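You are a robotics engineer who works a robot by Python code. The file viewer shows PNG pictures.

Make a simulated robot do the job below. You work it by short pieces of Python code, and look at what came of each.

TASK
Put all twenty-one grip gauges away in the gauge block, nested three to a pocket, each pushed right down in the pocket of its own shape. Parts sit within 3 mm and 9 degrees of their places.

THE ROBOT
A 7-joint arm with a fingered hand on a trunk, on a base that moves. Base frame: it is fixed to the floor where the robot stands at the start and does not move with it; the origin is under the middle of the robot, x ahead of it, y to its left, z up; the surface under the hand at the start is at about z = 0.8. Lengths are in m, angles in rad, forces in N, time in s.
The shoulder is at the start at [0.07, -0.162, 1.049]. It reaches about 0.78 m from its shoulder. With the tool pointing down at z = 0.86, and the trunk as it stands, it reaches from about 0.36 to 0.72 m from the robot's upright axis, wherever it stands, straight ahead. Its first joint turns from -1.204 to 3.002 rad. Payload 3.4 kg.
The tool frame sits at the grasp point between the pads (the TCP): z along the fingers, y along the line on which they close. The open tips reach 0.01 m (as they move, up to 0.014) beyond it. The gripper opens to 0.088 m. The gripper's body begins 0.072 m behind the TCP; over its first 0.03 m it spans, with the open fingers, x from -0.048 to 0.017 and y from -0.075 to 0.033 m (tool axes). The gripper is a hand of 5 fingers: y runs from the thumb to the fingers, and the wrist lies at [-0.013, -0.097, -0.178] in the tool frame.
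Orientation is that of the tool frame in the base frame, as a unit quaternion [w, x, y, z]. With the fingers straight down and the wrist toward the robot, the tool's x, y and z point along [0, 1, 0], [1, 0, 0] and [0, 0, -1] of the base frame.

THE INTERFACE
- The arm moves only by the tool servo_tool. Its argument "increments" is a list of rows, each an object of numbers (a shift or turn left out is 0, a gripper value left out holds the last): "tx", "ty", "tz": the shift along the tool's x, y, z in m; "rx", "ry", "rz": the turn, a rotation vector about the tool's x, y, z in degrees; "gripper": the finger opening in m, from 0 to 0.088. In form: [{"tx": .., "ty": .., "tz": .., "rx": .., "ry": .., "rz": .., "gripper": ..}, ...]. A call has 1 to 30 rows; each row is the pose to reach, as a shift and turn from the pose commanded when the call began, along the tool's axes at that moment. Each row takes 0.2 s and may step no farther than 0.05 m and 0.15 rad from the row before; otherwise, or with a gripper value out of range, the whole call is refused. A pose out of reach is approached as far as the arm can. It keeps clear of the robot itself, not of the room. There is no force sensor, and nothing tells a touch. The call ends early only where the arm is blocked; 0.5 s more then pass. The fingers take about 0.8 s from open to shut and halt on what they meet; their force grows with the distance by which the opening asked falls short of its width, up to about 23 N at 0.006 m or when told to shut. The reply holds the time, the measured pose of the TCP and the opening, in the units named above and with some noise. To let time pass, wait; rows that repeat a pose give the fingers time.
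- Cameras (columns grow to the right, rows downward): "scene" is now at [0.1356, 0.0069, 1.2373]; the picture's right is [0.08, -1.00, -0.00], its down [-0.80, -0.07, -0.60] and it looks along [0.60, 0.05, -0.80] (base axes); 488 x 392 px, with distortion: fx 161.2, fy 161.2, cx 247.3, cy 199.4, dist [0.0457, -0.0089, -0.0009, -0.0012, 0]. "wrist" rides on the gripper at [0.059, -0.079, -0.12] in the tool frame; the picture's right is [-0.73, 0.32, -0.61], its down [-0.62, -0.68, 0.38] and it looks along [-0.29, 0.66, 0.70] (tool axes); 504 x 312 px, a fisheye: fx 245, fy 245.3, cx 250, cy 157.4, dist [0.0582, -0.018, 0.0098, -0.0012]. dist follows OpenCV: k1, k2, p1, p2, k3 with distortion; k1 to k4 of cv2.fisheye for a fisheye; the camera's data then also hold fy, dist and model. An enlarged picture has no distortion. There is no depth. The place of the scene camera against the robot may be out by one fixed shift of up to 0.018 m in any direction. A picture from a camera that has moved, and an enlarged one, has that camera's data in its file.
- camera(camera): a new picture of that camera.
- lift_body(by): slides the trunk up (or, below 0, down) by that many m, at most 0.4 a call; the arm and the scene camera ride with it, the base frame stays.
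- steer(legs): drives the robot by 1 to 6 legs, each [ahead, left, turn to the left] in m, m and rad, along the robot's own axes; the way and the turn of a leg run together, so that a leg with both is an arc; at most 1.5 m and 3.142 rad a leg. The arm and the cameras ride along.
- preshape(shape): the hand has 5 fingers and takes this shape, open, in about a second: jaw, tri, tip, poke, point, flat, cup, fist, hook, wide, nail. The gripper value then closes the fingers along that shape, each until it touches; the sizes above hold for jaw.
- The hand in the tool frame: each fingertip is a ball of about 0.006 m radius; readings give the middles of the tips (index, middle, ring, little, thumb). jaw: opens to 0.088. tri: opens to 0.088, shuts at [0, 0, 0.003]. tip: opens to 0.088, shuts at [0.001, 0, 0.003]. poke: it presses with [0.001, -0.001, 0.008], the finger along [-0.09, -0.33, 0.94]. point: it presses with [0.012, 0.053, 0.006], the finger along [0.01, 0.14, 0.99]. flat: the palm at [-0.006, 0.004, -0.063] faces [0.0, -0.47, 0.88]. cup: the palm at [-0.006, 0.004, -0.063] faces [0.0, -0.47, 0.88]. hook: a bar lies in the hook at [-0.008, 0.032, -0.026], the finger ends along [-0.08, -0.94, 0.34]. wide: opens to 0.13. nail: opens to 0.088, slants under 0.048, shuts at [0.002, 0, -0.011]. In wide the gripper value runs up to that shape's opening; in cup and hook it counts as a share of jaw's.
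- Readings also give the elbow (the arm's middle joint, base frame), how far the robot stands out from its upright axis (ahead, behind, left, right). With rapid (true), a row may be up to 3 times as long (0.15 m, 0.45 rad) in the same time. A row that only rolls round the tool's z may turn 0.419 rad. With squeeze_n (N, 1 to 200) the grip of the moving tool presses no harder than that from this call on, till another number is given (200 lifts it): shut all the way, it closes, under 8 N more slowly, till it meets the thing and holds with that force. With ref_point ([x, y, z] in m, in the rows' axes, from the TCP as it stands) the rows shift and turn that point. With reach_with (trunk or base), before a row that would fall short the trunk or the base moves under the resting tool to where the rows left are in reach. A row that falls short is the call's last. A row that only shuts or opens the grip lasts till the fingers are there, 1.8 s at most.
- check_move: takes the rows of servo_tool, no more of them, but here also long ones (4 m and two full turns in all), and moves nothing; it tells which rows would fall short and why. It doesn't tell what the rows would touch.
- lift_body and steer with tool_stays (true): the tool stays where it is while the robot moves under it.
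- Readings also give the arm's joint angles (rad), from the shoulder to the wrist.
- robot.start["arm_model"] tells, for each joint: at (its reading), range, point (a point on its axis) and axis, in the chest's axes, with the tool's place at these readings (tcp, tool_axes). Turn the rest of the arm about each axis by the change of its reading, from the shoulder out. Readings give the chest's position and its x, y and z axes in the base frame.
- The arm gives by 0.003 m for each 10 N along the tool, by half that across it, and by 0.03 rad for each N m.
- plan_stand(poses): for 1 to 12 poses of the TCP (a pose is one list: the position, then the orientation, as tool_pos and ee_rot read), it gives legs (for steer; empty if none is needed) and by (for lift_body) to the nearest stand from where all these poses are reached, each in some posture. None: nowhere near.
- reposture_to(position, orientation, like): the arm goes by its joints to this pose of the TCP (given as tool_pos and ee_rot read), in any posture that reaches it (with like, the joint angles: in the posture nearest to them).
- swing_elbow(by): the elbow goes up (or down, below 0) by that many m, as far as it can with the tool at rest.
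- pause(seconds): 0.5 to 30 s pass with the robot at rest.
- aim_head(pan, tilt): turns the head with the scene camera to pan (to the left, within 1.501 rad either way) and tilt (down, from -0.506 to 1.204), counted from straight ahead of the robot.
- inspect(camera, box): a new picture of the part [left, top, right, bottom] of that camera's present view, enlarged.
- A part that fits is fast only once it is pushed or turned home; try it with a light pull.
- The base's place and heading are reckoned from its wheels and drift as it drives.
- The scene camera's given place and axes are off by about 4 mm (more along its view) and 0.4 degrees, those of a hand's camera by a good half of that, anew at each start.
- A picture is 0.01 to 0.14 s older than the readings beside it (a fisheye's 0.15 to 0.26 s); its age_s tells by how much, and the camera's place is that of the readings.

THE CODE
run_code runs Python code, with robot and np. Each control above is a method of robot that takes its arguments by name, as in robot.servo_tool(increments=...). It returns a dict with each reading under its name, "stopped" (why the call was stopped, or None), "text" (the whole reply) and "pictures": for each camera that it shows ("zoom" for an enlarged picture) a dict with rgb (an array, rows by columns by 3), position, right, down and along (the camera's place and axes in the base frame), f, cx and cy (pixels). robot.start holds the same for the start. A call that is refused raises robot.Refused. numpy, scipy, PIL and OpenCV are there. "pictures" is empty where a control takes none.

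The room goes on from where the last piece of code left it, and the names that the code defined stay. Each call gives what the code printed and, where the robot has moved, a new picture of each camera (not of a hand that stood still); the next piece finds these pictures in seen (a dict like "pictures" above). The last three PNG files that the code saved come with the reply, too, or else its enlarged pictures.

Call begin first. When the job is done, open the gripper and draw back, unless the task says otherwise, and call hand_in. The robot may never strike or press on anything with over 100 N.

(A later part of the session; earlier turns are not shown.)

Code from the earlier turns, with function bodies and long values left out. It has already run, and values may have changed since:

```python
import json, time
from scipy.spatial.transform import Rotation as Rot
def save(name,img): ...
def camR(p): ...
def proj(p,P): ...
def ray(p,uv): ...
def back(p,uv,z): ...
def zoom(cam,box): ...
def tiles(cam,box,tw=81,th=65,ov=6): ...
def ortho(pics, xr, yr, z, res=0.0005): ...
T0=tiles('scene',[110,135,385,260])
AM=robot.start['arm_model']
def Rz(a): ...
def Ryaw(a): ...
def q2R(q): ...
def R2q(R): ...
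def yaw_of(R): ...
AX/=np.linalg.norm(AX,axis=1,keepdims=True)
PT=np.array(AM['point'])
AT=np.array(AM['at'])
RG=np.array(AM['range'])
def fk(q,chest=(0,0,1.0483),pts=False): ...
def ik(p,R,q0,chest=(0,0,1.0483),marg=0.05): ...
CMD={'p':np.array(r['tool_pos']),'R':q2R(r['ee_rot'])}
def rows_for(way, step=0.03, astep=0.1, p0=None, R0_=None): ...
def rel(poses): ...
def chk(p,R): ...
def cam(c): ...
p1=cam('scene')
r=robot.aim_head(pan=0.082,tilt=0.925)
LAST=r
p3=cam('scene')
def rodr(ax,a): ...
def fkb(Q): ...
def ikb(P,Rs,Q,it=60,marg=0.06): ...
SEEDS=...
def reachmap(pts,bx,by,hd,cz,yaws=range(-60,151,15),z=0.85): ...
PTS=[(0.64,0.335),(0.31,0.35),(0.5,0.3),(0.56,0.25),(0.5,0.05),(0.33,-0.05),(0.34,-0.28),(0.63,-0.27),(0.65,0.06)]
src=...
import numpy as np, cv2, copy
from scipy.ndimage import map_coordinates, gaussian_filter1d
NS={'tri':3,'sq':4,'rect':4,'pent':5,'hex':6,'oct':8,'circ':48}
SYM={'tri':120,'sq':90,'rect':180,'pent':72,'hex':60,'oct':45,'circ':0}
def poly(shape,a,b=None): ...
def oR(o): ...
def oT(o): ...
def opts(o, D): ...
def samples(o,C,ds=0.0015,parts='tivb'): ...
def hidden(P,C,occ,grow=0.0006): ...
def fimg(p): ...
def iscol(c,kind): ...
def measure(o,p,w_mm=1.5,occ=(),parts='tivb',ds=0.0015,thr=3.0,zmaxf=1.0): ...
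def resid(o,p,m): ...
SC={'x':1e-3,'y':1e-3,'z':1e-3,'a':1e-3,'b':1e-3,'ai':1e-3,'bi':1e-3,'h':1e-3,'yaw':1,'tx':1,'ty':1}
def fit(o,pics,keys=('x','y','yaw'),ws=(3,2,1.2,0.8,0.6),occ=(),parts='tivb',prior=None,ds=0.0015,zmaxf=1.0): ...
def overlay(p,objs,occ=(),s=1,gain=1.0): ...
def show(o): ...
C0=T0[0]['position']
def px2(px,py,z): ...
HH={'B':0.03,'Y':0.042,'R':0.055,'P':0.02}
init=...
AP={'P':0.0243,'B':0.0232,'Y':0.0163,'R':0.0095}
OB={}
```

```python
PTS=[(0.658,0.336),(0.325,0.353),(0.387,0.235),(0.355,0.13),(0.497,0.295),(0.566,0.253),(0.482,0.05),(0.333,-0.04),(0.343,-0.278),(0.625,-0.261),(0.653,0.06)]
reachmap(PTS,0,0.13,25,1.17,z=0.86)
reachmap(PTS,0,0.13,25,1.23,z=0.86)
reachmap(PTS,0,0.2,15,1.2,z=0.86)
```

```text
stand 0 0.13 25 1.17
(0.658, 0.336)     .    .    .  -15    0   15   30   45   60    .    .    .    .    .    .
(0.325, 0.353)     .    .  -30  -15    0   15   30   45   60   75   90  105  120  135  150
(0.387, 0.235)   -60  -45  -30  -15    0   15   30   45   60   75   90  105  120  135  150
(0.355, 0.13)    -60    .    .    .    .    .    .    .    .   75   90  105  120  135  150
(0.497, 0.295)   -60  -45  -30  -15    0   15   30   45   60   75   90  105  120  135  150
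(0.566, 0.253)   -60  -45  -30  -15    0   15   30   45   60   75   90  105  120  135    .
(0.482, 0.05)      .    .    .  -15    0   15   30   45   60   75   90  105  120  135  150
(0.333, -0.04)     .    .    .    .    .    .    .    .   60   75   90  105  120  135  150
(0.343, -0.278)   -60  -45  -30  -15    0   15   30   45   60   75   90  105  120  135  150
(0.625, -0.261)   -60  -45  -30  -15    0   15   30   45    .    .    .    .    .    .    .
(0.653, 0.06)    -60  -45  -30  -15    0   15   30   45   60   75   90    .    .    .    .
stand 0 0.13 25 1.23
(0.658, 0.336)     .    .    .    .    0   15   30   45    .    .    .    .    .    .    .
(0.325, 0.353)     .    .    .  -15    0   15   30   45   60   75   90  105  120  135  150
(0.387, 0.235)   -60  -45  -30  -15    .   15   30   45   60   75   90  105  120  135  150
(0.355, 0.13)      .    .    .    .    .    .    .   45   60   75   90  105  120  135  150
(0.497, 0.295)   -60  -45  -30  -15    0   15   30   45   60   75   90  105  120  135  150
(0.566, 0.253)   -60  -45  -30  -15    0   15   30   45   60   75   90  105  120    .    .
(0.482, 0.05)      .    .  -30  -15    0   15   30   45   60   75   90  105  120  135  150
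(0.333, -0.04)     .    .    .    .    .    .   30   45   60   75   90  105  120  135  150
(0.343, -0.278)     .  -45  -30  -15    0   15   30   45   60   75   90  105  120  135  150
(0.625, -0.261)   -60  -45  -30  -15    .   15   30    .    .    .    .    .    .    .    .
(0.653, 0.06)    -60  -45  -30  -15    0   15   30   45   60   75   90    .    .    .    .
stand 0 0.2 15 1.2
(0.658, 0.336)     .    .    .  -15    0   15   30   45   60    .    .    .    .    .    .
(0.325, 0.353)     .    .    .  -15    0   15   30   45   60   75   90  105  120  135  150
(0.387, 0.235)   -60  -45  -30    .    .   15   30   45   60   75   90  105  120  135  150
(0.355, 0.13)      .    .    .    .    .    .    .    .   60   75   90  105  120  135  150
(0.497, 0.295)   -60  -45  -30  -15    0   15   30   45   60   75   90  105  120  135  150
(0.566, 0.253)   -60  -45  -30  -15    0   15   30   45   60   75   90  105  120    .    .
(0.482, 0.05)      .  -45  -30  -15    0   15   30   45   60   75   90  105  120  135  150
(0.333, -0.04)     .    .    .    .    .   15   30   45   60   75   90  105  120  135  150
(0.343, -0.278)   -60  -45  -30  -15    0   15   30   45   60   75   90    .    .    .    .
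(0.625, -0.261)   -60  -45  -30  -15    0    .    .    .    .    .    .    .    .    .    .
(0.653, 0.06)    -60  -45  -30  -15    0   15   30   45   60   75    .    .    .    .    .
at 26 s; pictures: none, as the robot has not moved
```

```python
def sync(r):
    global LAST
    LAST=r; CMD['p']=np.array(r['tool_pos']); CMD['R']=q2R(r['ee_rot'])
def st(r=None):
    r=r or LAST
    R=q2R(r['ee_rot'])
    print('t',r['clock'],'tool',r['tool_pos'],'yaw %.1f'%yaw_of(R),'tilt',np.degrees(R[:2,2]).round(1),'g',r['gripper_width'],'q',r['joint angles'],'elb',r['elbow'],'chz',r['chest position'][2],'STOP' if r['stopped'] else '',r['stopped'] or '')
r=robot.lift_body(by=0.12); st(r)
r=robot.steer(legs=[[0,0.13,0],[0,0,0.436]]); st(r); print(r['robot x, y, heading'],r['stands out'])
r=robot.aim_head(pan=-0.436,tilt=0.95); sync(r); print(r['text'])
```

```text
t 28.1 tool [0.2704, 0.1913, 1.125] yaw 0.0 tilt [-0.2  0. ] g 0.0396 q [2.529, -0.26, -1.593, 1.892, -1.312, 1.381, -1.018] elb [0.2385, -0.0546, 1.4025] chz 1.1656  
t 30.5 tool [0.1616, 0.4225, 1.1248] yaw 25.5 tilt [0.2 0. ] g 0.0396 q [2.531, -0.26, -1.592, 1.892, -1.311, 1.382, -1.018] elb [0.239, 0.1838, 1.403] chz 1.1655  
[-0.0011, 0.1357, 0.446] [0.325, 0.261, 0.27, 0.261]
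clock: 31.9
tool_pos: [0.1616, 0.4223, 1.1249]
ee_rot: [0.0, 0.533, 0.846, -0.001]
gripper_width: 0.0396
shape: tri
fingertips: [[0.0076, 0.0258, 0.0031], [-0.007, 0.0253, 0.0042], [-0.0208, -0.006, -0.0463], [-0.0312, -0.0075, -0.0524], [-0.0001, -0.0274, 0.0011]]
joint angles: [2.531, -0.26, -1.592, 1.892, -1.311, 1.382, -1.018]
elbow: [0.239, 0.1838, 1.403]
trunk travel left (down, up): [-0.652, 0.288]
robot x, y, heading: [-0.0012, 0.1357, 0.446]
stands out: [0.325, 0.261, 0.27, 0.261]
chest position: [0.0016, 0.1318, 1.1655]
chest axes: [[0.9018, 0.4322, -0.0002], [-0.4322, 0.9018, 0.0002], [0.0002, -0.0001, 1.0]]
head pan, tilt: [-0.436, 0.951]
at 32 s; pictures: scene, wrist
```

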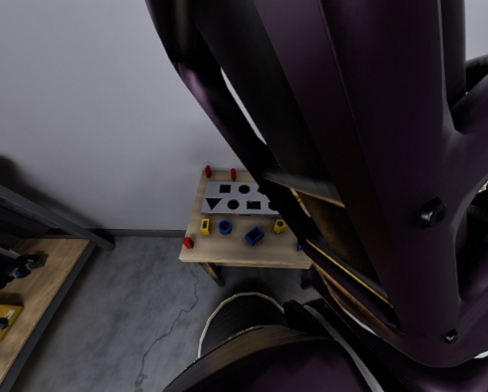

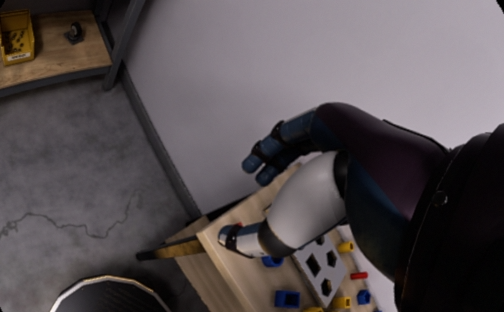

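```python
def run(poses,check=True,**kw):
    global LAST
    for i in range(0,len(poses),30):
        ch=poses[i:i+30]; rows=rel(ch)
        if check:
            c=robot.check_move(increments=rows)
            if 'every row is in reach' not in c['text']:
                raise RuntimeError('reach: '+c['text'][:600])
        r=robot.servo_tool(increments=rows,**kw); LAST=r
        ep=np.linalg.norm(np.array(r['tool_pos'])-ch[-1][0])
        if r['stopped'] or 'short' in r['text']:
            sync(r); raise RuntimeError('stopped: %s | %s'%(r['stopped'],r['text'][:500]))
        CMD['p']=np.array(ch[-1][0],float); CMD['R']=ch[-1][1]
    return LAST
def go(way,step=0.025,astep=0.08,hold=0,**kw):
    if not isinstance(way,list): way=[way]
    way=[(np.array(w[0],float),Ryaw(w[1]) if np.isscalar(w[1]) else w[1],w[2] if len(w)>2 else None) for w in way]
    ps=rows_for(way,step,astep); ps+= [ps[-1]]*hold
    return run(ps,**kw)
def err():
    e=np.array(LAST['tool_pos'])-CMD['p']; a=np.degrees(Rot.from_matrix(q2R(LAST['ee_rot'])@CMD['R'].T).as_rotvec())
    return (e*1000).round(1),a.round(2)
go([([0.42,0.32,1.05],40),([0.5,0.12,0.96],45)]); st(); print(err())
```

```text
t 37.3 tool [0.4984, 0.1204, 0.959] yaw 45.1 tilt [0.2 0.3] g 0.0396 q [1.991, 1.288, -2.168, 2.225, -2.054, 0.833, -2.354] elb [0.3555, -0.1992, 1.1961] chz 1.1662  
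(array([-1.6,  0.4, -1. ]), array([ 0.27, -0.24,  0.08]))
at 37 s; pictures: scene, wrist
```

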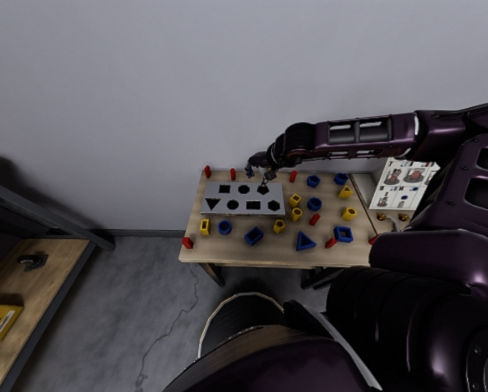

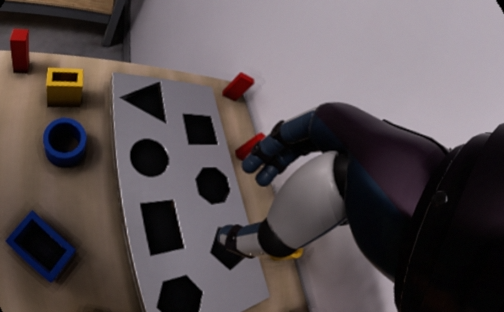

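```python
def look(c,P,mag=6,base=None):
    b=base or cam(c); H,W=b['rgb'].shape[:2]
    u,v=proj(b,P)[0]; w,h=W/mag,H/mag
    l=int(round(np.clip(u-w/2,0,W-w-1))); t=int(round(np.clip(v-h/2,0,H-h-1)))
    z=zoom(c,[l,t,l+int(round(w)),t+int(round(h))]); z['cam']=c; z['base']={k:v for k,v in b.items() if k not in('rgb','_f')}
    z['tool']=(np.array(LAST['tool_pos']),q2R(LAST['ee_rot'])); z['q']=np.array(LAST['joint angles'])
    return z
z1=look('wrist',oT(OB['Pcirc']),2.2); z2=look('wrist',oT(OB['Prect']),6); z3=look('scene',oT(OB['Pcirc']),6)
for z in (z1,z2,z3): print({k:v for k,v in z.items() if k not in('rgb','base','tool')}, z['rgb'].shape)
print(z1['base'])
save('a.png',np.hstack([overlay(z,list(OB.values()),s=1) for z in (z1,z2)]))
save('b.png',overlay(z3,list(OB.values()),s=1))
```

```text
{'position': array([0.3997, 0.1048, 1.0821]), 'right': array([ 0.739 , -0.2862,  0.61  ]), 'down': array([-0.0372, -0.9213, -0.3872]), 'along': array([ 0.6727,  0.2633, -0.6914]), 'f': 394.9, 'cx': 495.6, 'cy': 255.1, 'age_s': 0.171, 'cam': 'wrist', 'q': array([ 1.991,  1.288, -2.168,  2.225, -2.054,  0.833, -2.354])} (504, 504, 3)
{'position': array([0.3997, 0.1048, 1.0821]), 'right': array([ 0.739 , -0.2862,  0.61  ]), 'down': array([-0.0372, -0.9213, -0.3872]), 'along': array([ 0.6727,  0.2633, -0.6914]), 'f': 1177.9, 'cx': 779.0, 'cy': -115.8, 'age_s': 0.171, 'cam': 'wrist', 'q': array([ 1.991,  1.288, -2.168,  2.225, -2.054,  0.833, -2.354])} (504, 504, 3)
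{'position': array([0.1307, 0.1528, 1.3529]), 'right': array([ 0.0098, -1.    , -0.0018]), 'down': array([-0.8148, -0.007 , -0.5797]), 'along': array([ 0.5797,  0.0071, -0.8148]), 'f': 973.9, 'cx': 332.3, 'cy': 164.8, 'age_s': 0.136, 'cam': 'scene', 'q': array([ 1.991,  1.288, -2.168,  2.225, -2.054,  0.833, -2.354])} (392, 488, 3)
{'position': array([0.3997, 0.1048, 1.0821]), 'right': array([ 0.739 , -0.2862,  0.61  ]), 'down': array([-0.0372, -0.9213, -0.3872]), 'along': array([ 0.6727,  0.2633, -0.6914]), 'f': 245.0, 'cx': 250.0, 'cy': 157.4, 'fy': 245.3, 'dist': array([ 0.0582, -0.018 ,  0.0098, -0.0012]), 'model': 'fisheye', 'age_s': 0.171}
at 37 s; pictures: a.png, b.png
```

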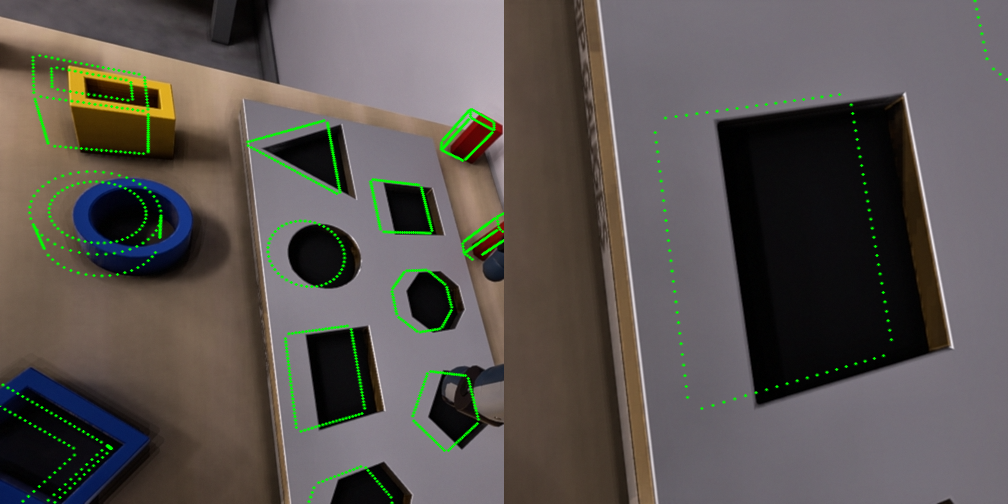

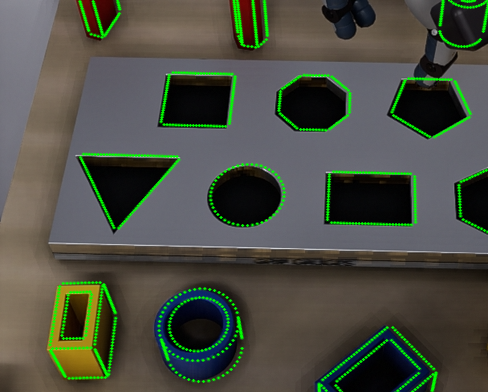

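```python
VIEWS=[]
def capture(wb=([10,10,190,190],[10,130,190,310],[130,10,310,190],[130,130,310,310]),sc=()):
    global LAST
    LAST=robot.pause(seconds=0.5)
    b=cam('wrist'); v=dict(tool=(np.array(LAST['tool_pos']),q2R(LAST['ee_rot'])),q=np.array(LAST['joint angles']),base=b,w=[],s=[],chest=np.array(LAST['chest position']),cmd=(CMD['p'].copy(),CMD['R'].copy()))
    for box in wb: v['w'].append(zoom('wrist',box))
    if len(sc):
        bs=cam('scene')
        for P in sc: v['s'].append(look('scene',P,6,bs))
    VIEWS.append(v); return v
capture(sc=[oT(OB[n]) for n in ('Pcirc','Phex','Bcirc','Btri','Boct','Bsq','Bhex','Rhex')])
for p,y in [([0.52,0.22,0.93],0),([0.52,0.25,0.92],45),([0.52,0.22,0.92],95),([0.50,0.08,0.92],95),([0.50,0.08,0.92],45),([0.53,0.08,0.95],5)]:
    go((p,y)); capture(); st(); print(err())
save('a.png',np.vstack([np.hstack([v['base']['rgb'] for v in VIEWS[1:4]]),np.hstack([v['base']['rgb'] for v in VIEWS[4:7]])]))
```

```text
t 40.8 tool [0.5204, 0.2202, 0.9308] yaw 0.1 tilt [-0.2  0.2] g 0.0396 q [1.859, 0.66, -2.162, 2.035, -2.204, 1.3, -1.145] elb [0.4347, -0.0247, 1.228] chz 1.1678  
(array([0.4, 0.2, 0.8]), array([0.16, 0.16, 0.08]))
t 43.9 tool [0.5216, 0.2499, 0.9198] yaw 44.8 tilt [0.1 0.1] g 0.0396 q [1.85, 0.77, -2.183, 1.957, -2.215, 0.744, -1.937] elb [0.4269, -0.0601, 1.2134] chz 1.1642  
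(array([ 1.6, -0.1, -0.2]), array([ 0.06, -0.15, -0.18]))
Traceback (most recent call last):
  File "code13", line 14, in <module>
    go((p,y)); capture(); st(); print(err())
    ~~^^^^^^^
  File "code11", line 20, in go
    return run(ps,**kw)
  File "code11", line 9, in run
    raise RuntimeError('reach: '+c['text'][:600])
RuntimeError: reach: would fall short: row 7, 8, 9, 10, 11 (row 7: joint 7 at its end (1 is at the shoulder); short by 0.002 m and 0.07 rad; another posture of the arm reaches the last pose; with reach_with the robot looks for a place from which the rows are in reach)
fingertips at the last pose, as now bent (base frame): [[0.511, 0.245, 0.917], [0.525, 0.246, 0.916], [0.541, 0.216, 0.966], [0.551, 0.216, 0.972], [0.522, 0.193, 0.918]]
at 44 s; pictures: scene, wrist, 094_zoom.png, 095_zoom.png, 096_zoom.png
```

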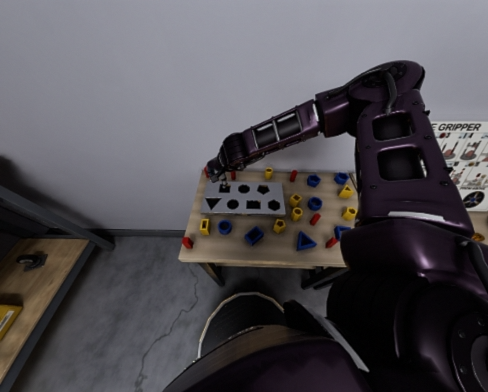

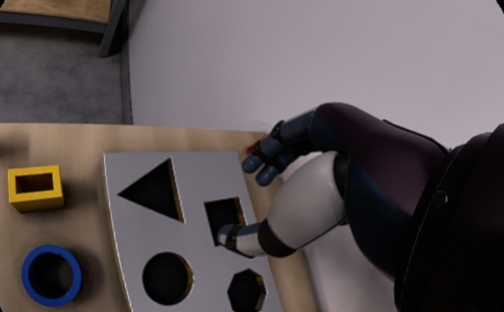

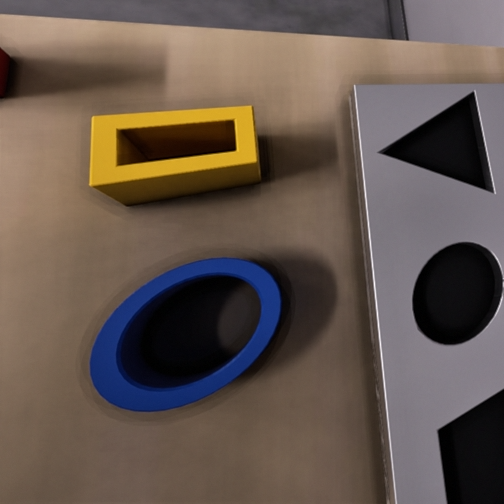

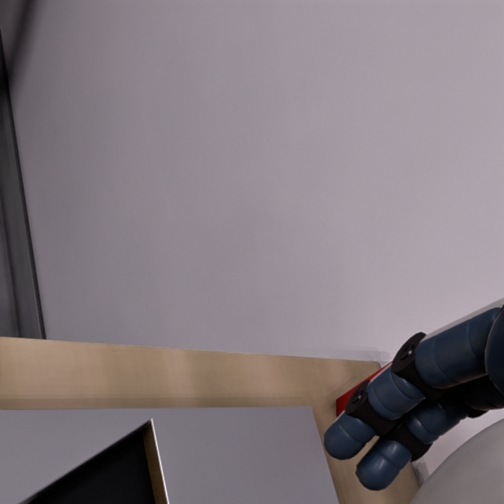

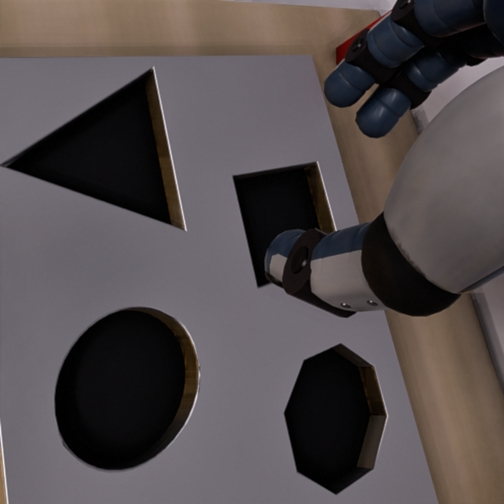

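```python
go(([0.45,0.2,1.05],45)); st()
q=np.array(LAST['joint angles']); like=q.copy(); like[4]+=np.pi; like[5]*=-1; like[6]+=np.pi
r=robot.reposture_to(position=[0.45,0.2,1.05],orientation=R2q(Ryaw(45)),like=[float(a) for a in like]); sync(r); st(); print(r['text'])
CMD['p']=np.array([0.45,0.2,1.05]); CMD['R']=Ryaw(45); print(err())
```

```text
t 45.9 tool [0.4504, 0.1974, 1.0515] yaw 44.8 tilt [0.3 0.1] g 0.0397 q [2.251, 0.997, -2.115, 2.321, -1.857, 0.997, -2.056] elb [0.3796, -0.1367, 1.2709] chz 1.1654  
t 49.6 tool [0.4514, 0.1991, 1.0489] yaw 45.1 tilt [-0.2  0.2] g 0.0397 q [2.258, 0.986, -2.133, 2.316, 1.288, -0.979, 1.087] elb [0.3809, -0.133, 1.2763] chz 1.1664  
clock: 49.6
tool_pos: [0.4514, 0.1991, 1.0489]
ee_rot: [-0.002, 0.382, 0.924, 0.001]
gripper_width: 0.0397
shape: tri
fingertips: [[0.0076, 0.0258, 0.0031], [-0.0077, 0.0257, 0.0043], [-0.0208, -0.006, -0.0463], [-0.0312, -0.0075, -0.0524], [-0.0001, -0.0274, 0.0011]]
joint angles: [2.258, 0.986, -2.133, 2.316, 1.288, -0.979, 1.087]
elbow: [0.3809, -0.133, 1.2763]
trunk travel left (down, up): [-0.652, 0.288]
robot x, y, heading: [-0.0012, 0.1357, 0.446]
stands out: [0.491, 0.261, 0.261, 0.478]
chest position: [0.0008, 0.1317, 1.1664]
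chest axes: [[0.9018, 0.4322, -0.0004], [-0.4322, 0.9018, 0.0018], [0.0012, -0.0015, 1.0]]
head pan, tilt: [-0.436, 0.951]
(array([ 1.4, -0.9, -1.1]), array([0.19, 0.17, 0.08]))
at 50 s; pictures: scene, wrist
```

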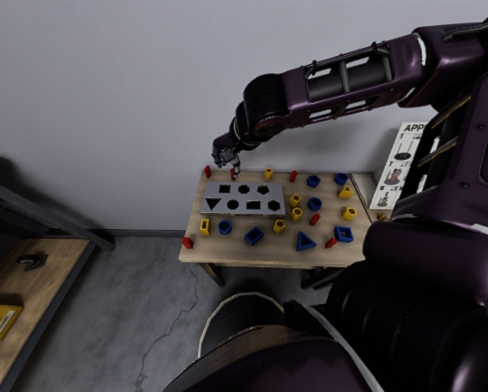

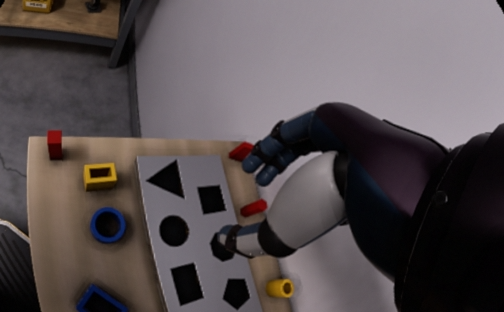

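```python
for p,y in [([0.52,0.22,0.92],95),([0.50,0.08,0.92],95),([0.50,0.08,0.92],45),([0.53,0.08,0.95],5),([0.53,-0.08,0.94],45),([0.45,-0.1,0.94],90),([0.45,0.15,0.96],120)]:
    go((p,y)); capture(sc=[oT(OB['Pcirc'])]); st(); print(err())
save('a.png',np.vstack([np.hstack([v['base']['rgb'] for v in VIEWS[3:6]]),np.hstack([v['base']['rgb'] for v in VIEWS[6:9]])]))
```

```text
t 52.8 tool [0.5194, 0.2202, 0.9216] yaw 94.8 tilt [-0.2 -0. ] g 0.0397 q [1.679, 0.904, -1.957, 1.674, 2.028, -0.717, -0.698] elb [0.4233, -0.0952, 1.1756] chz 1.1653  
(array([-0.6,  0.2,  1.6]), array([-0.01,  0.23, -0.19]))
t 55.1 tool [0.4973, 0.0803, 0.9203] yaw 94.8 tilt [-0.1 -0. ] g 0.0397 q [1.689, 1.332, -1.943, 1.847, 2.058, -0.867, -0.948] elb [0.3501, -0.205, 1.167] chz 1.1656  
(array([-2.7,  0.3,  0.3]), array([-0.  ,  0.11, -0.19]))
t 58.1 tool [0.501, 0.0801, 0.9202] yaw 45.0 tilt [0.1 0.1] g 0.0397 q [1.663, 1.422, -1.953, 2.19, 1.021, -0.77, 0.651] elb [0.3287, -0.2252, 1.1656] chz 1.1698  
(array([1. , 0.1, 0.2]), array([ 0.06, -0.15, -0.03]))
t 60.8 tool [0.5289, 0.0824, 0.9492] yaw 4.9 tilt [-0.1  0.2] g 0.0397 q [1.649, 1.255, -1.862, 2.222, 0.801, -1.278, 1.496] elb [0.3677, -0.1872, 1.1799] chz 1.1771  
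(array([-1.1,  2.4, -0.8]), array([ 0.24,  0.09, -0.06]))
t 63.5 tool [0.5318, -0.0814, 0.9397] yaw 44.8 tilt [0.3 0.2] g 0.0397 q [1.614, 1.756, -1.815, 1.883, 1.674, -0.747, -0.29] elb [0.241, -0.2737, 1.1689] chz 1.177  
(array([ 1.8, -1.4, -0.3]), array([ 0.23, -0.34, -0.18]))
t 66.4 tool [0.4492, -0.1007, 0.9416] yaw 89.8 tilt [0.1 0.3] g 0.0397 q [1.698, 1.84, -1.864, 1.829, 2.122, -1.176, -1.299] elb [0.2162, -0.2811, 1.1621] chz 1.1777  
(array([-0.8, -0.7,  1.6]), array([ 0.34, -0.11, -0.23]))
t 69.6 tool [0.4513, 0.1483, 0.9609] yaw 120.0 tilt [0. 0.] g 0.0397 q [1.6, 1.126, -1.801, 1.878, 2.105, -1.018, -1.117] elb [0.3911, -0.1558, 1.1964] chz 1.195  
(array([ 1.3, -1.7,  0.9]), array([0.  , 0.  , 0.02]))
at 70 s; pictures: scene, wrist, a.png
```

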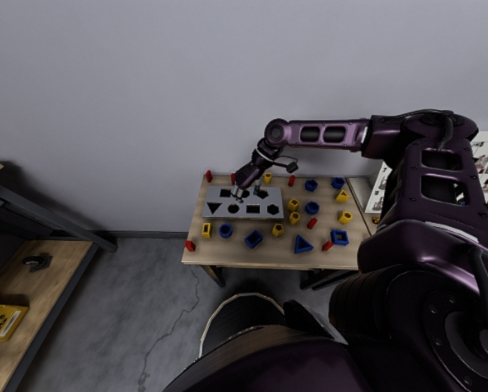

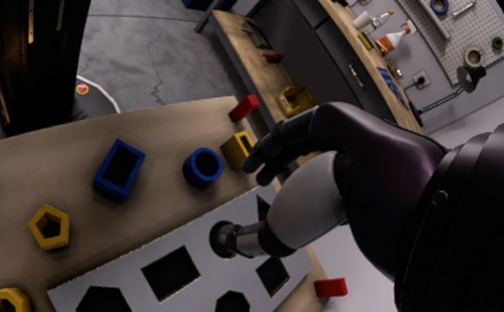

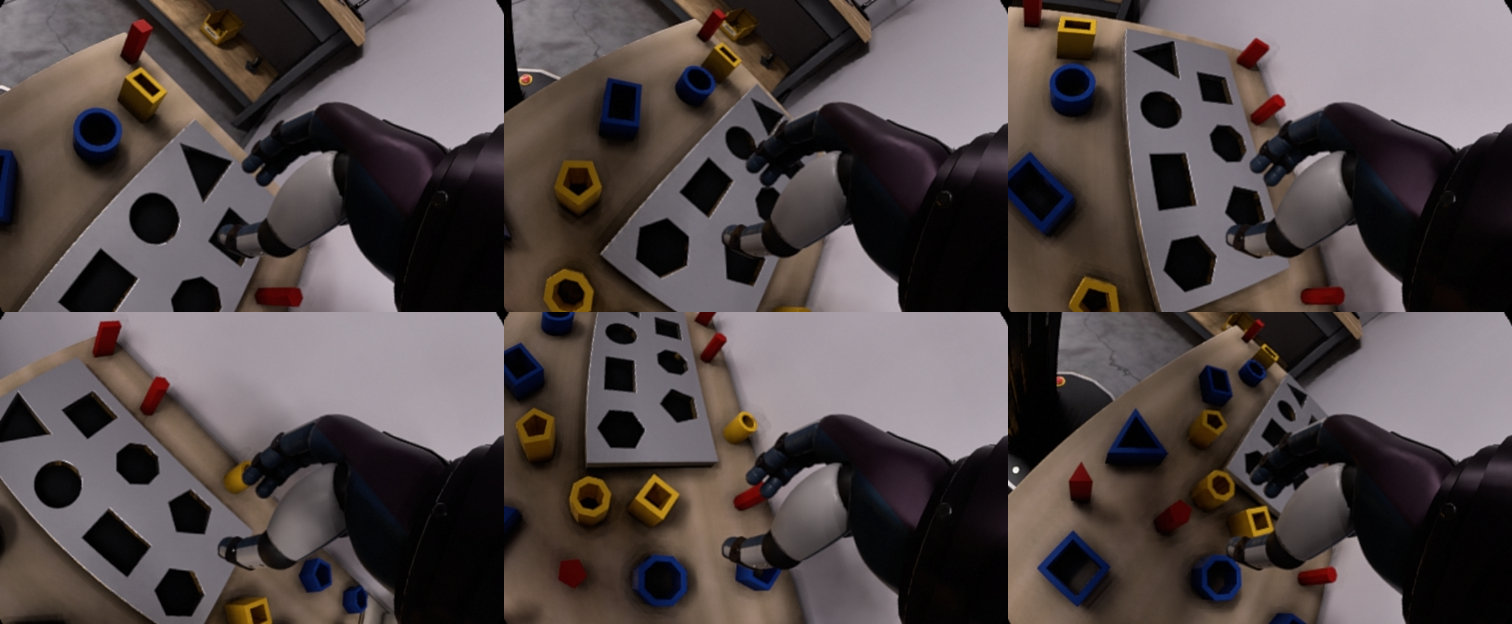

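```python
src=r'''
HANDPOLY=np.array([(236,165),(266,122),(318,98),(390,112),(470,138),(504,115),(504,312),(388,312),(342,234),(290,262),(212,262),(212,218),(260,212),(270,192),(250,190)],np.int32)
HM=np.ones((312,504),np.uint8); cv2.fillPoly(HM,[HANDPOLY],0)
def addmask(z,b,HM=HM):
    H,W=z['rgb'].shape[:2]; u,v=np.meshgrid(np.arange(0,W,4)+1.5,np.arange(0,H,4)+1.5)
    d=ray(z,np.c_[u.ravel(),v.ravel()]); uv=proj(b,z['position']+d).reshape(u.shape+(2,)).astype(np.float32)
    m=cv2.remap(HM,uv[...,0],uv[...,1],cv2.INTER_NEAREST,borderValue=0)
    z['mask']=cv2.resize(m,(W,H),interpolation=cv2.INTER_NEAREST).astype(bool)
def ortho3(M):
    U,S,Vt=np.linalg.svd(M); return U@Vt
def corr(p,mount,view=np.zeros(6)):
    # mount: mm, deg in camera axes ; view: mm, deg in base axes (about the camera)
    fimg(p); q=dict(p); Rc=ortho3(camR(p).T)
    R=Rot.from_rotvec(np.radians(view[3:])).as_matrix()@Rc@Rot.from_rotvec(np.radians(mount[3:])).as_matrix()
    q['position']=p['position']+Rc@mount[:3]*1e-3+view[:3]*1e-3; q['right'],q['down'],q['along']=R.T
    return q
def fitcam(pics,objs,mount,v0=np.zeros(6),ws=(4,3,2,1.2,0.8),pri=(5,5,5,0.5,0.5,0.5),parts='ti',ds=0.003,occ=None):
    v=np.array(v0,float); pri=np.array(pri,float); occ=objs if occ is None else occ
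    for w in ws:
        M=[]
        for i,p in enumerate(pics):
            pc=corr(p,mount,v)
            for o in objs:
                m=measure(o,pc,w,occ,parts,ds)
                if m: m['P']=opts(o,m['D']); M.append((i,m))
        if not M: return v,0,0
        G=[]
        for i in set(i for i,m in M):
            ms=[m for j,m in M if j==i]
            G.append((pics[i],np.concatenate([m['P'] for m in ms]),np.concatenate([m['uv'] for m in ms]),np.concatenate([m['n'] for m in ms]),np.concatenate([m['w']*m['mpp']/max(0.25*w,0.6*m['mpp'],0.1) for m in ms])))
        def f(v): return np.concatenate([np.einsum('ij,ij->i',proj(corr(p,mount,v),P)-uv,n)*wt for p,P,uv,n,wt in G]+[(v-v0)/pri])
        for it in range(4):
            r0=f(v); J=np.stack([(f(v+0.01*e)-r0)/0.01 for e in np.eye(6)],1); W=1/(1+r0**2); W[-6:]=1
            v=v-np.linalg.solve(J.T@(J*W[:,None]),J.T@(W*r0))
    n=int((np.abs(f(v)[:-6])<1).sum())
    return v,n,n/sum(m['nvis'] for i,m in M)
'''
open('fitlib2.py','w').write(src); exec(src)
for v in VIEWS:
    for z in v['w']: addmask(z,v['base'])
objs=list(OB.values()); t=time.time()
for i,v in enumerate(VIEWS):
    best=None
    for v0 in ([-12,4,0],[-12,0,5],[-10,4,-5]):
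        res=fitcam(v['w'],objs,np.zeros(6),np.r_[v0,0,0,0],ws=(5,4,3,2,1.2,0.8))
        if best is None or res[1]>best[1]: best=res
        if res[2]>0.7: break
    v['vw']=best[0]; print(i,best[0].round(2),best[1],round(best[2],2),end=' ')
    if v['s']:
        res=fitcam(v['s'],objs,np.zeros(6),ws=(4,3,2,1.2)); v['vs']=res[0]; print('S',res[0].round(2),res[1],round(res[2],2),end='')
    print()
print(time.time()-t)
```

```text
0 [-1.206e+01  2.250e+00 -2.000e-02  1.800e-01 -1.000e-02 -1.800e-01] 818 0.71 S [-1.14 -3.7   4.6   0.23  0.08 -0.21] 2278 0.66
1 [-11.02   7.69   1.9    0.17  -0.02  -0.25] 497 0.83 
2 [-11.48   2.36   0.54   0.7   -0.19   0.12] 432 0.7 
3 [-7.4   0.93 -0.53  0.24  0.12 -0.14] 474 0.64 S [-0.8  -9.02  3.73  0.63  0.06  0.06] 470 0.8
4 [-2.92 -0.21  6.94 -0.81  1.4   0.5 ] 451 0.5 S [-1.03 -8.81  3.79  0.61  0.05  0.06] 456 0.8
5 [-11.91   1.51   0.38   0.    -0.07  -0.39] 727 0.66 S [-1.04 -9.23  3.77  0.64  0.04  0.06] 461 0.8
6 [-11.53   4.48  -0.31   0.29  -0.05  -0.16] 783 0.94 S [-1.34 -9.04  3.72  0.62  0.01  0.06] 465 0.77
7 [-15.22  -1.17  -2.25   0.2   -0.46  -0.34] 843 0.6 S [-1.05 -9.39  3.85  0.65  0.04  0.05] 479 0.8
8 [-12.42  -3.53  -0.2    0.24   0.16  -0.27] 588 0.49 S [-1.09 -9.32  3.79  0.65  0.03  0.05] 474 0.79
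9 [-6.49  3.63  8.16 -1.28  0.55  0.23] 447 0.51 S [ -1.38 -10.03   4.03   0.69   0.     0.06] 465 0.75
84.8827166557312
at 70 s; pictures: none, as the robot has not moved
```

```python
src=r'''
def ba(OBJ,groups,mounts,ws,parts='tivb',ds=0.003,okeys=('x','y','yaw','a','b','ai','bi'),zfree=True,mfree=True):
    # groups: dicts pics,m(mount name),v(6),pri(6)
    names=list(OBJ); idx={}; pri=[]; x0=[]
    def add(key,val,p): idx[key]=len(pri); pri.append(p); x0.append(val)
    for w in ws:
        idx.clear(); pri.clear(); x0.clear()
        for m in mounts:
            for j in range(6): add(('m',m,j),mounts[m][j],((15 if m!='wrist' else 4) if j<3 else 0.6) if mfree else 1e-4)
        for gi,g in enumerate(groups):
            for j in range(6): add(('v',gi,j),g['v'][j],g['pri'][j])
        for n in names:
            for k in okeys:
                if k in OBJ[n] and not(k=='yaw' and OBJ[n]['shape']=='circ'): add(('o',n,k),0,3)
        for kd in 'PBYR':
            add(('z',kd),0,10 if zfree else 1e-4); add(('h',kd),0,10 if zfree else 1e-4)
        N=len(pri); P_=np.array(pri); X0=np.array(x0,float); X=X0.copy(); objs=list(OBJ.values()); B=[]
        for gi,g in enumerate(groups):
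            for p in g['pics']:
                pc=corr(p,mounts[g['m']],g['v'])
                for o in objs:
                    u=proj(pc,oT(o))[0]
                    if (oT(o)-pc['position'])@pc['along']<0.03 or not(-100<u[0]<600 and -100<u[1]<600): continue
                    m=measure(o,pc,w,objs,parts,ds)
                    if m and len(m['w'])>=5: B.append((gi,p,o,m))
        def ob(o,X):
            q=dict(o)
            for k in okeys:
                if ('o',o['name'],k) in idx: q[k]=o[k]+X[idx['o',o['name'],k]]*SC[k]
            q['z']=o['z']+X[idx['z',o['kind']]]*1e-3; q['h']=o['h']+X[idx['h',o['kind']]]*1e-3
            return q
        for it in range(2):
            H=np.diag(1/P_**2); gr=X/P_**2; stats={}
            for gi,p,o,m in B:
                g=groups[gi]; im=idx['m',g['m'],0]; iv=idx['v',gi,0]
                ic=list(range(im,im+6))+list(range(iv,iv+6)); io=[idx['o',o['name'],k] for k in okeys if ('o',o['name'],k) in idx]+[idx['z',o['kind']],idx['h',o['kind']]]
                wt=m['w']*m['mpp']/max(0.25*w,0.6*m['mpp'],0.1)
                def cm(X): return corr(p,X[im:im+6],X[iv:iv+6])
                def rs(pc,P): return np.einsum('ij,ij->i',proj(pc,P)-m['uv'],m['n'])*wt
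                pc=cm(X); P=opts(ob(o,X),m['D']); r0=rs(pc,P); J=[]
                for i in ic:
                    Y=X.copy(); Y[i]+=0.01; J.append((rs(cm(Y),P)-r0)/0.01)
                for i in io:
                    Y=X.copy(); Y[i]+=0.01; J.append((rs(pc,opts(ob(o,Y),m['D']))-r0)/0.01)
                J=np.array(J).T; W=0.3/(1+r0**2); ii=ic+io
                H[np.ix_(ii,ii)]+=J.T@(J*W[:,None]); gr[ii]+=J.T@(W*r0)
                s=stats.setdefault(gi,[0,0]); s[0]+=(np.abs(r0/wt*m['mpp'])<max(0.25,0.8*m['mpp'])).sum(); s[1]+=m['nvis']
            X=X-np.linalg.solve(H,gr)
        for m in mounts: mounts[m]=X[idx['m',m,0]:idx['m',m,0]+6].copy()
        for gi,g in enumerate(groups): g['v']=X[idx['v',gi,0]:idx['v',gi,0]+6].copy(); g['st']=stats.get(gi)
        for n in names: OBJ[n]=ob(OBJ[n],X)
    sd=np.sqrt(np.diag(np.linalg.inv(H)))
    return {k:sd[i] for k,i in idx.items()}
'''
open('fitlib3.py','w').write(src); exec(src)
np.set_printoptions(suppress=True,linewidth=200)
OB0=copy.deepcopy(OB)
GR=[dict(pics=T0,m='scene0',v=np.zeros(6),pri=(20,20,20,1,1,1))]
for v in VIEWS:
    GR.append(dict(pics=v['w'],m='wrist',v=v['vw'].copy(),pri=(0.5,0.5,0.5,0.1,0.1,0.1)))
for v in VIEWS:
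    if v['s']: GR.append(dict(pics=v['s'],m='scene',v=v['vs'].copy(),pri=(0.5,0.5,0.5,0.05,0.05,0.05)))
MT={'wrist':np.zeros(6),'scene':np.zeros(6),'scene0':np.zeros(6)}
t=time.time(); sd=ba(OB,GR,MT,ws=(2.5,2,1.5,1.0,0.8)); print(time.time()-t)
print(MT, [round(sd['m','wrist',j],2) for j in range(6)])
for g in GR: print(g['m'],g['v'].round(2),g['st'])
for o in OB.values(): show(o)
```

```text
78.35335946083069
{'wrist': array([-1.24037713,  2.04127082, -2.56701621,  0.12339624, -0.00337097,  0.07781858]), 'scene': array([ 3.75742072, -8.99263256, 10.04999848,  0.00246637,  0.3119676 ,  0.04959092]), 'scene0': array([ 0.6983378 , -3.33011134,  3.78031596,  0.0017552 ,  0.03466112, -0.05377518])} [np.float64(1.85), np.float64(1.2), np.float64(2.12), np.float64(0.05), np.float64(0.05), np.float64(0.06)]
scene0 [ 8.85 -0.51 -1.8  -0.16 -0.02  0.06] [np.int64(5196), 5547]
wrist [ 0.28  0.4  -0.72 -0.01  0.08  0.01] [np.int64(1334), 1451]
wrist [-0.37 -0.2   0.93 -0.06 -0.06 -0.1 ] [np.int64(843), 893]
wrist [ 0.2   0.25  0.7   0.    0.01 -0.01] [np.int64(580), 655]
wrist [ 0.02  0.26 -0.24  0.01  0.   -0.  ] [np.int64(1034), 1251]
wrist [ 0.16 -0.33  0.81  0.05 -0.06  0.08] [np.int64(1123), 1275]
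wrist [ 0.57 -0.36 -0.43  0.01 -0.07 -0.08] [np.int64(1337), 1486]
wrist [-0.09  0.31 -0.7   0.04  0.03  0.01] [np.int64(1063), 1120]
wrist [-0.6  -0.16 -0.19 -0.    0.04  0.09] [np.int64(1898), 2187]
wrist [ 0.2   0.08 -0.55 -0.03 -0.01 -0.02] [np.int64(1725), 2088]
wrist [-0.41 -0.25  0.38 -0.06  0.03  0.01] [np.int64(1025), 1221]
scene [-0.14  0.09 -0.06 -0.01 -0.01 -0.  ] [np.int64(5254), 5937]
scene [ 0.05  0.   -0.01 -0.    0.   -0.  ] [np.int64(744), 824]
scene [ 0.01 -0.07  0.07  0.    0.01  0.  ] [np.int64(734), 819]
scene [ 0.04 -0.07  0.05  0.    0.    0.  ] [np.int64(749), 821]
scene [ 0.03  0.   -0.07  0.    0.    0.  ] [np.int64(762), 845]
scene [ 0.01  0.    0.02  0.    0.   -0.  ] [np.int64(806), 846]
scene [ 0.03  0.01 -0.01  0.    0.   -0.  ] [np.int64(802), 841]
scene [-0.02  0.04  0.01 -0.   -0.    0.  ] [np.int64(791), 882]
Rrect   xyz 0.6616 0.3276 0.8591 yaw  160.8 a 13.58 b 5.82 h 55.26 | n 54 fr 0.93 rms 0.06
Rhex    xyz 0.6484 0.2148 0.8591 yaw   -9.3 a 9.84 h 55.26 | n 35 fr 0.97 rms 0.14
Roct    xyz 0.6370 -0.0485 0.8591 yaw   42.5 a 10.35 h 55.26 | n 29 fr 0.91 rms 0.10
Rpent   xyz 0.4242 -0.0919 0.8591 yaw   16.0 a 9.27 h 55.26 | n 68 fr 0.85 rms 0.14
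Rtri    xyz 0.3374 -0.1219 0.8591 yaw   70.2 a 5.78 h 55.26 | n 50 fr 0.94 rms 0.06
Rcirc   xyz 0.3539 -0.2761 0.8591 yaw    0.0 a 9.87 h 55.26 | n 51 fr 0.94 rms 0.06
Rsq     xyz 0.3350 0.3439 0.8591 yaw    0.6 a 9.25 h 55.26 | n 86 fr 0.98 rms 0.09
Ycirc   xyz 0.6590 0.0572 0.8451 yaw    0.0 a 16.47 ai 10.39 h 41.10 | n 188 fr 0.98 rms 0.13
Ysq     xyz 0.5110 -0.0375 0.8451 yaw   44.6 a 15.98 ai 10.13 h 41.10 | n 256 fr 1.00 rms 0.09
Yoct    xyz 0.4489 -0.0317 0.8451 yaw  -19.2 a 17.05 ai 11.12 h 41.10 | n 162 fr 0.73 rms 0.20
Ypent   xyz 0.3997 0.0370 0.8451 yaw   63.6 a 15.95 ai 10.18 h 41.10 | n 388 fr 1.00 rms 0.08
Yrect   xyz 0.3955 0.2976 0.8451 yaw    1.7 a 20.33 b 12.43 ai 14.71 bi 6.65 h 41.10 | n 276 fr 1.00 rms 0.09
Ytri    xyz 0.5548 -0.2454 0.8451 yaw   49.5 a 12.42 ai 6.64 h 41.10 | n 206 fr 0.88 rms 0.14
Yhex    xyz 0.4531 -0.2254 0.8451 yaw    7.7 a 16.50 ai 10.59 h 41.10 | n 217 fr 0.99 rms 0.11
Bcirc   xyz 0.3980 0.2309 0.8310 yaw    0.0 a 23.05 ai 17.19 h 27.16 | n 303 fr 0.97 rms 0.13
Brect   xyz 0.3662 0.1268 0.8310 yaw  131.5 a 26.87 b 19.07 ai 21.27 bi 13.31 h 27.16 | n 371 fr 0.92 rms 0.08
Btri    xyz 0.3452 -0.0421 0.8310 yaw   73.4 a 19.00 ai 13.34 h 27.16 | n 278 fr 1.00 rms 0.04
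Bsq     xyz 0.3761 -0.1823 0.8310 yaw   -7.7 a 22.54 ai 16.81 h 27.16 | n 442 fr 0.98 rms 0.09
Boct    xyz 0.5017 -0.1142 0.8310 yaw   28.3 a 23.58 ai 17.67 h 27.16 | n 311 fr 1.00 rms 0.10
Bpent   xyz 0.6229 -0.1365 0.8310 yaw   10.4 a 22.53 ai 16.70 h 27.16 | n 247 fr 0.97 rms 0.16
Bhex    xyz 0.6369 -0.2608 0.8310 yaw   46.5 a 23.17 ai 17.10 h 27.16 | n 225 fr 0.97 rms 0.14
Psq     xyz 0.5712 0.2457 0.8251 yaw   88.9 a 23.19 h 20.00 | n 343 fr 1.00 rms 0.17
Poct    xyz 0.5696 0.1657 0.8251 yaw   -1.2 a 24.12 h 20.00 | n 192 fr 1.00 rms 0.12
Ppent   xyz 0.5681 0.0857 0.8251 yaw   -1.1 a 23.24 h 20.00 | n 261 fr 1.00 rms 0.13
Ptri    xyz 0.5029 0.2871 0.8251 yaw   -1.2 a 19.70 h 20.00 | n 333 fr 0.92 rms 0.09
Pcirc   xyz 0.4924 0.2072 0.8251 yaw    0.0 a 23.67 h 20.00 | n 126 fr 1.00 rms 0.11
Prect   xyz 0.4908 0.1272 0.8251 yaw   88.9 a 27.79 b 19.69 h 20.00 | n 244 fr 1.00 rms 0.06
Phex    xyz 0.4892 0.0472 0.8251 yaw   28.8 a 23.69 h 20.00 | n 369 fr 1.00 rms 0.11
at 70 s; pictures: none, as the robot has not moved
```

```python
def Rt(yaw,rx,ry): return Ryaw(yaw)@Rot.from_rotvec(np.radians([rx,ry,0])).as_matrix()
n0=len(VIEWS)
go(([0.50,0.15,0.95],60))
for p,R in [([0.50,0.15,0.94],Rt(60,20,0)),([0.50,0.15,0.94],Rt(60,0,22)),([0.50,0.15,0.94],Rt(60,-15,0)),([0.50,0.15,0.94],Rt(60,0,-22))]:
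    try:
        go((p,R)); capture(); st(); print(err())
    except RuntimeError as e: print(e)
go(([0.50,0.15,0.92],60)); print(err())
p0=CMD['p'].copy()
for d in [(0.5,0,0),(1,0,0),(1.5,0,0),(2,0,0),(1.5,0,0),(1,0,0),(0,0,0),(0,0.5,0),(0,1,0),(0,2,0),(0,1,0),(0,0,0),(0,0,-1),(0,0,-2),(0,0,-4),(0,0,-8),(0,0,-12),(0,0,-16)]:
    go((p0+np.array(d)*1e-3,60),check=False); print(d,((np.array(LAST['tool_pos'])-p0)*1e3).round(1),err()[1],LAST['clock'],LAST['chest position'][2])
save('a.png',np.zeros((8,8,3)))
```

```text
t 74.7 tool [0.4998, 0.1492, 0.9387] yaw 60.1 tilt [-10. -17.] g 0.0397 q [1.656, 1.0, -1.874, 1.901, 1.442, -1.052, 0.332] elb [0.4094, -0.1216, 1.2013] chz 1.195  
(array([-0.2, -0.8, -1.3]), array([0.03, 0.25, 0.05]))
t 77.1 tool [0.5003, 0.1496, 0.94] yaw 59.9 tilt [-18.7  10.5] g 0.0397 q [1.433, 1.216, -1.721, 1.819, 1.916, -0.684, -0.113] elb [0.3733, -0.1812, 1.1716] chz 1.195  
(array([ 0.3, -0.4,  0. ]), array([-0.26,  0.15, -0.05]))
t 79.1 tool [0.4993, 0.1505, 0.9394] yaw 60.1 tilt [ 7.5 12.6] g 0.0397 q [1.319, 1.339, -1.702, 2.149, 0.84, -0.447, 0.581] elb [0.3461, -0.2107, 1.1672] chz 1.195  
(array([-0.7,  0.5, -0.6]), array([-0.27, -0.08,  0.05]))
t 81.4 tool [0.4995, 0.1508, 0.9396] yaw 59.8 tilt [ 18.6 -10.7] g 0.0397 q [1.36, 1.147, -1.672, 2.283, 0.6, -1.087, 0.668] elb [0.3859, -0.1633, 1.1611] chz 1.195  
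(array([-0.5,  0.8, -0.4]), array([ 0.06, -0.1 , -0.2 ]))
(array([-0.7,  1.7,  0.7]), array([ 0.19, -0.17, -0.13]))
(0.5, 0, 0) [ 1.4 -0.7  0.1] [ 0.19 -0.17 -0.13] 83.3 1.195
(1, 0, 0) [ 1.  -1.3  0. ] [ 0.05 -0.25 -0.13] 83.8 1.195
(1.5, 0, 0) [ 0.9 -1.3  0. ] [ 0.05 -0.25 -0.13] 84.1 1.195
(2, 0, 0) [ 0.9 -1.2  0. ] [ 0.05 -0.25 -0.13] 84.4 1.195
(1.5, 0, 0) [ 0.9 -1.2  0. ] [ 0.05 -0.25 -0.13] 84.7 1.195
(1, 0, 0) [ 0.9 -1.2  0. ] [ 0.05 -0.25 -0.13] 85.0 1.195
(0, 0, 0) [-0.5 -0.6  0.3] [ 0.05 -0.25 -0.13] 85.5 1.195
(0, 0.5, 0) [-0.4 -0.7  0.3] [ 0.05 -0.25 -0.13] 85.8 1.195
(0, 1, 0) [-0.2 -0.5 -0.8] [ 0.05 -0.25 -0.13] 86.2 1.195
(0, 2, 0) [ 0.2  0.2 -0.3] [ 0.05 -0.25 -0.13] 86.6 1.195
(0, 1, 0) [ 0.1  0.3 -0.2] [ 0.05 -0.25 -0.13] 86.9 1.195
(0, 0, 0) [0.6 0.  0.2] [ 0.05 -0.25 -0.13] 87.4 1.195
(0, 0, -1) [ 0.4  0.  -0.3] [ 0.05 -0.25 -0.13] 87.9 1.195
(0, 0, -2) [ 0.2  0.  -2.4] [ 0.19 -0.17 -0.13] 88.3 1.195
(0, 0, -4) [ 0.4  0.3 -3.9] [ 0.19 -0.17 -0.13] 89.0 1.195
(0, 0, -8) [ 0.7 -0.7 -6.2] [ 0.05 -0.25 -0.13] 89.7 1.195
(0, 0, -12) [  0.7  -0.6 -11.4] [ 0.05 -0.25 -0.13] 90.4 1.195
(0, 0, -16) [  0.9   0.3 -15.9] [ 0.19 -0.17 -0.13] 91.2 1.1966
at 91 s; pictures: scene, wrist, a.png
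```

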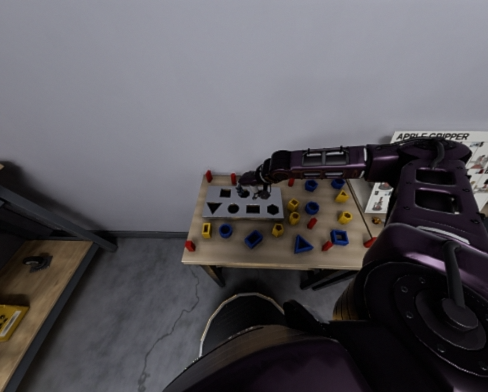

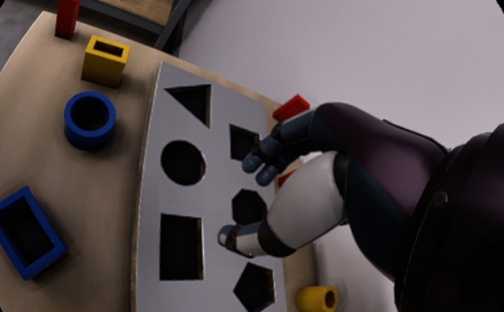

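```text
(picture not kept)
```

```python
for v in VIEWS[n0:]:
    for z in v['w']: addmask(z,v['base'])
    res=fitcam(v['w'],list(OB.values()),MT['wrist'],ws=(3,2,1.2,0.8),pri=(2,2,2,0.3,0.3,0.3)); print(res)
    GR.append(dict(pics=v['w'],m='wrist',v=res[0],pri=(0.5,0.5,0.5,0.1,0.1,0.1)))
sd=ba(OB,GR,MT,ws=(1.2,0.8,0.6))
print(MT['wrist'].round(2),MT['scene'].round(2), [round(sd['m','wrist',j],2) for j in range(6)])
for g in GR: 
    if g['m']=='wrist': print(g['m'],g['v'].round(2),g['st'])
for k in 'PBYR': show(OB[k+'sq'])
PK=[o for o in OB.values() if o['kind']=='P']
def wshot(box):
    b=cam('wrist'); z=zoom('wrist',box); addmask(z,b); z['base']=b; return z
def true_off():
    z=wshot([100,110,300,310]); v,n,fr=fitcam([z],PK,MT['wrist'],ws=(2,1,0.6),pri=(2,2,2,0.15,0.15,0.15),ds=0.002)
    c=np.array(LAST['tool_pos'])-z['position']
    return v[:3]+np.cross(np.radians(v[3:]),c)*1e3,fr
p0=CMD['p'].copy()
for i in range(3):
    LAST=robot.pause(seconds=1.0); print('pause',err()[0],true_off()[0].round(2))
for d in [(1,0,0),(2,0,0),(3,0,0),(2,0,0),(1,0,0),(0,0,0),(0,1,0),(0,2,0),(0,0,0),(0,0,3),(0,0,0)]:
    go((p0+np.array(d)*1e-3,60),check=False,hold=3); a=((np.array(LAST['tool_pos'])-p0)*1e3).round(1); o,fr=true_off(); print(d,a,'true',(a+o).round(2),'off',o.round(2),round(fr,2),LAST['clock'])
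save('a.png',np.zeros((8,8,3)))
```

```text
(array([-0.45307577, -0.17795972, -0.3033866 , -0.07293817,  0.00113142, -0.00124073]), 860, 0.9188034188034188)
(array([-2.03934048,  1.29338228,  1.34028583, -0.01963216,  0.02922573, -0.01679178]), 879, 0.9680616740088106)
(array([-0.85166635,  0.82036192,  0.67613183,  0.05572419,  0.00057938,  0.04358324]), 933, 0.9228486646884273)
(array([ 0.87055945,  0.42569235,  0.26798887, -0.01054354, -0.05563797,  0.01519389]), 971, 0.9436345966958212)
[-2.98  2.82 -0.51  0.1   0.01  0.11] [ 3.44 -7.53 12.72 -0.    0.34  0.09] [np.float64(0.5), np.float64(0.39), np.float64(0.59), np.float64(0.05), np.float64(0.04), np.float64(0.05)]
wrist [ 0.36  0.24 -0.83 -0.01  0.07  0.  ] [np.int64(1331), 1451]
wrist [-0.35 -0.37  0.82 -0.07 -0.07 -0.1 ] [np.int64(841), 893]
wrist [ 0.37  0.06  0.62 -0.02 -0.   -0.01] [np.int64(580), 656]
wrist [ 0.34  0.14 -0.24 -0.01 -0.01 -0.01] [np.int64(1032), 1252]
wrist [ 0.39 -0.42  0.72  0.05 -0.07  0.07] [np.int64(1122), 1275]
wrist [ 0.64 -0.51 -0.52  0.01 -0.08 -0.09] [np.int64(1333), 1486]
wrist [-0.15  0.17 -0.81  0.04  0.02  0.01] [np.int64(1064), 1120]
wrist [-0.69 -0.28 -0.28 -0.    0.03  0.09] [np.int64(1898), 2187]
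wrist [ 0.3   0.08 -0.65 -0.03 -0.02 -0.03] [np.int64(1733), 2088]
wrist [-0.09 -0.27  0.27 -0.06  0.01  0.  ] [np.int64(1025), 1221]
wrist [ 0.09  0.24 -0.52 -0.03 -0.02 -0.  ] [np.int64(1131), 1306]
wrist [-0.62  0.32  0.83  0.04  0.08  0.02] [np.int64(1124), 1274]
wrist [-0.83 -0.06  0.57  0.05  0.04  0.07] [np.int64(1221), 1353]
wrist [ 0.23  0.65  0.02 -0.   -0.05  0.03] [np.int64(1205), 1294]
Psq     xyz 0.5714 0.2456 0.8223 yaw   88.8 a 23.18 h 20.00 | n 343 fr 1.00 rms 0.17
Bsq     xyz 0.3761 -0.1820 0.8282 yaw   -7.8 a 22.53 ai 16.80 h 27.13 | n 442 fr 0.98 rms 0.09
Ysq     xyz 0.5110 -0.0374 0.8423 yaw   44.6 a 15.97 ai 10.13 h 41.11 | n 256 fr 1.00 rms 0.09
Rsq     xyz 0.3354 0.3440 0.8563 yaw    0.5 a 9.24 h 55.26 | n 86 fr 0.98 rms 0.09
pause [ 1.   0.2 -0.1] [-0.02 -0.28 -0.05]
pause [ 1.   0.2 -0.1] [-0.03 -0.27 -0.07]
pause [ 1.   0.2 -0.1] [-0.04 -0.27 -0.05]
(1, 0, 0) [2.5 1.3 1.5] true [2.19 0.45 0.68] off [-0.31 -0.85 -0.82] 1.0 95.1
(2, 0, 0) [ 2.9 -0.5  0.1] true [ 2.62 -1.36  0.4 ] off [-0.28 -0.86  0.3 ] 0.99 96.0
(3, 0, 0) [ 2.9 -0.4  0.1] true [ 2.62 -1.25  0.43] off [-0.28 -0.85  0.33] 1.0 96.9
(2, 0, 0) [ 2.9 -0.4  0.1] true [ 2.62 -1.34  0.34] off [-0.28 -0.94  0.24] 1.0 97.8
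(1, 0, 0) [ 0.4 -1.2  0.5] true [-0.37 -0.91 -0.12] off [-0.77  0.29 -0.62] 1.0 98.7
(0, 0, 0) [ 0.9 -0.2  1.2] true [ 1.58 -0.25  0.91] off [ 0.68 -0.05 -0.29] 1.0 99.6
(0, 1, 0) [0.1 1.3 1.2] true [-0.61  0.99  1.86] off [-0.71 -0.31  0.66] 1.0 100.5
(0, 2, 0) [0.  2.2 0.4] true [-0.78  2.14 -0.77] off [-0.78 -0.06 -1.17] 1.0 101.4
(0, 0, 0) [0.4 0.8 0.2] true [ 0.23  0.78 -0.13] off [-0.17 -0.02 -0.33] 0.99 102.3
(0, 0, 3) [ 1.  -0.5  4.2] true [ 0.64 -0.35  3.39] off [-0.36  0.15 -0.81] 1.0 103.2
(0, 0, 0) [0.6 1.  1.2] true [0.84 1.32 1.23] off [0.24 0.32 0.03] 1.0 104.1
at 104 s; pictures: scene, wrist, a.png
```

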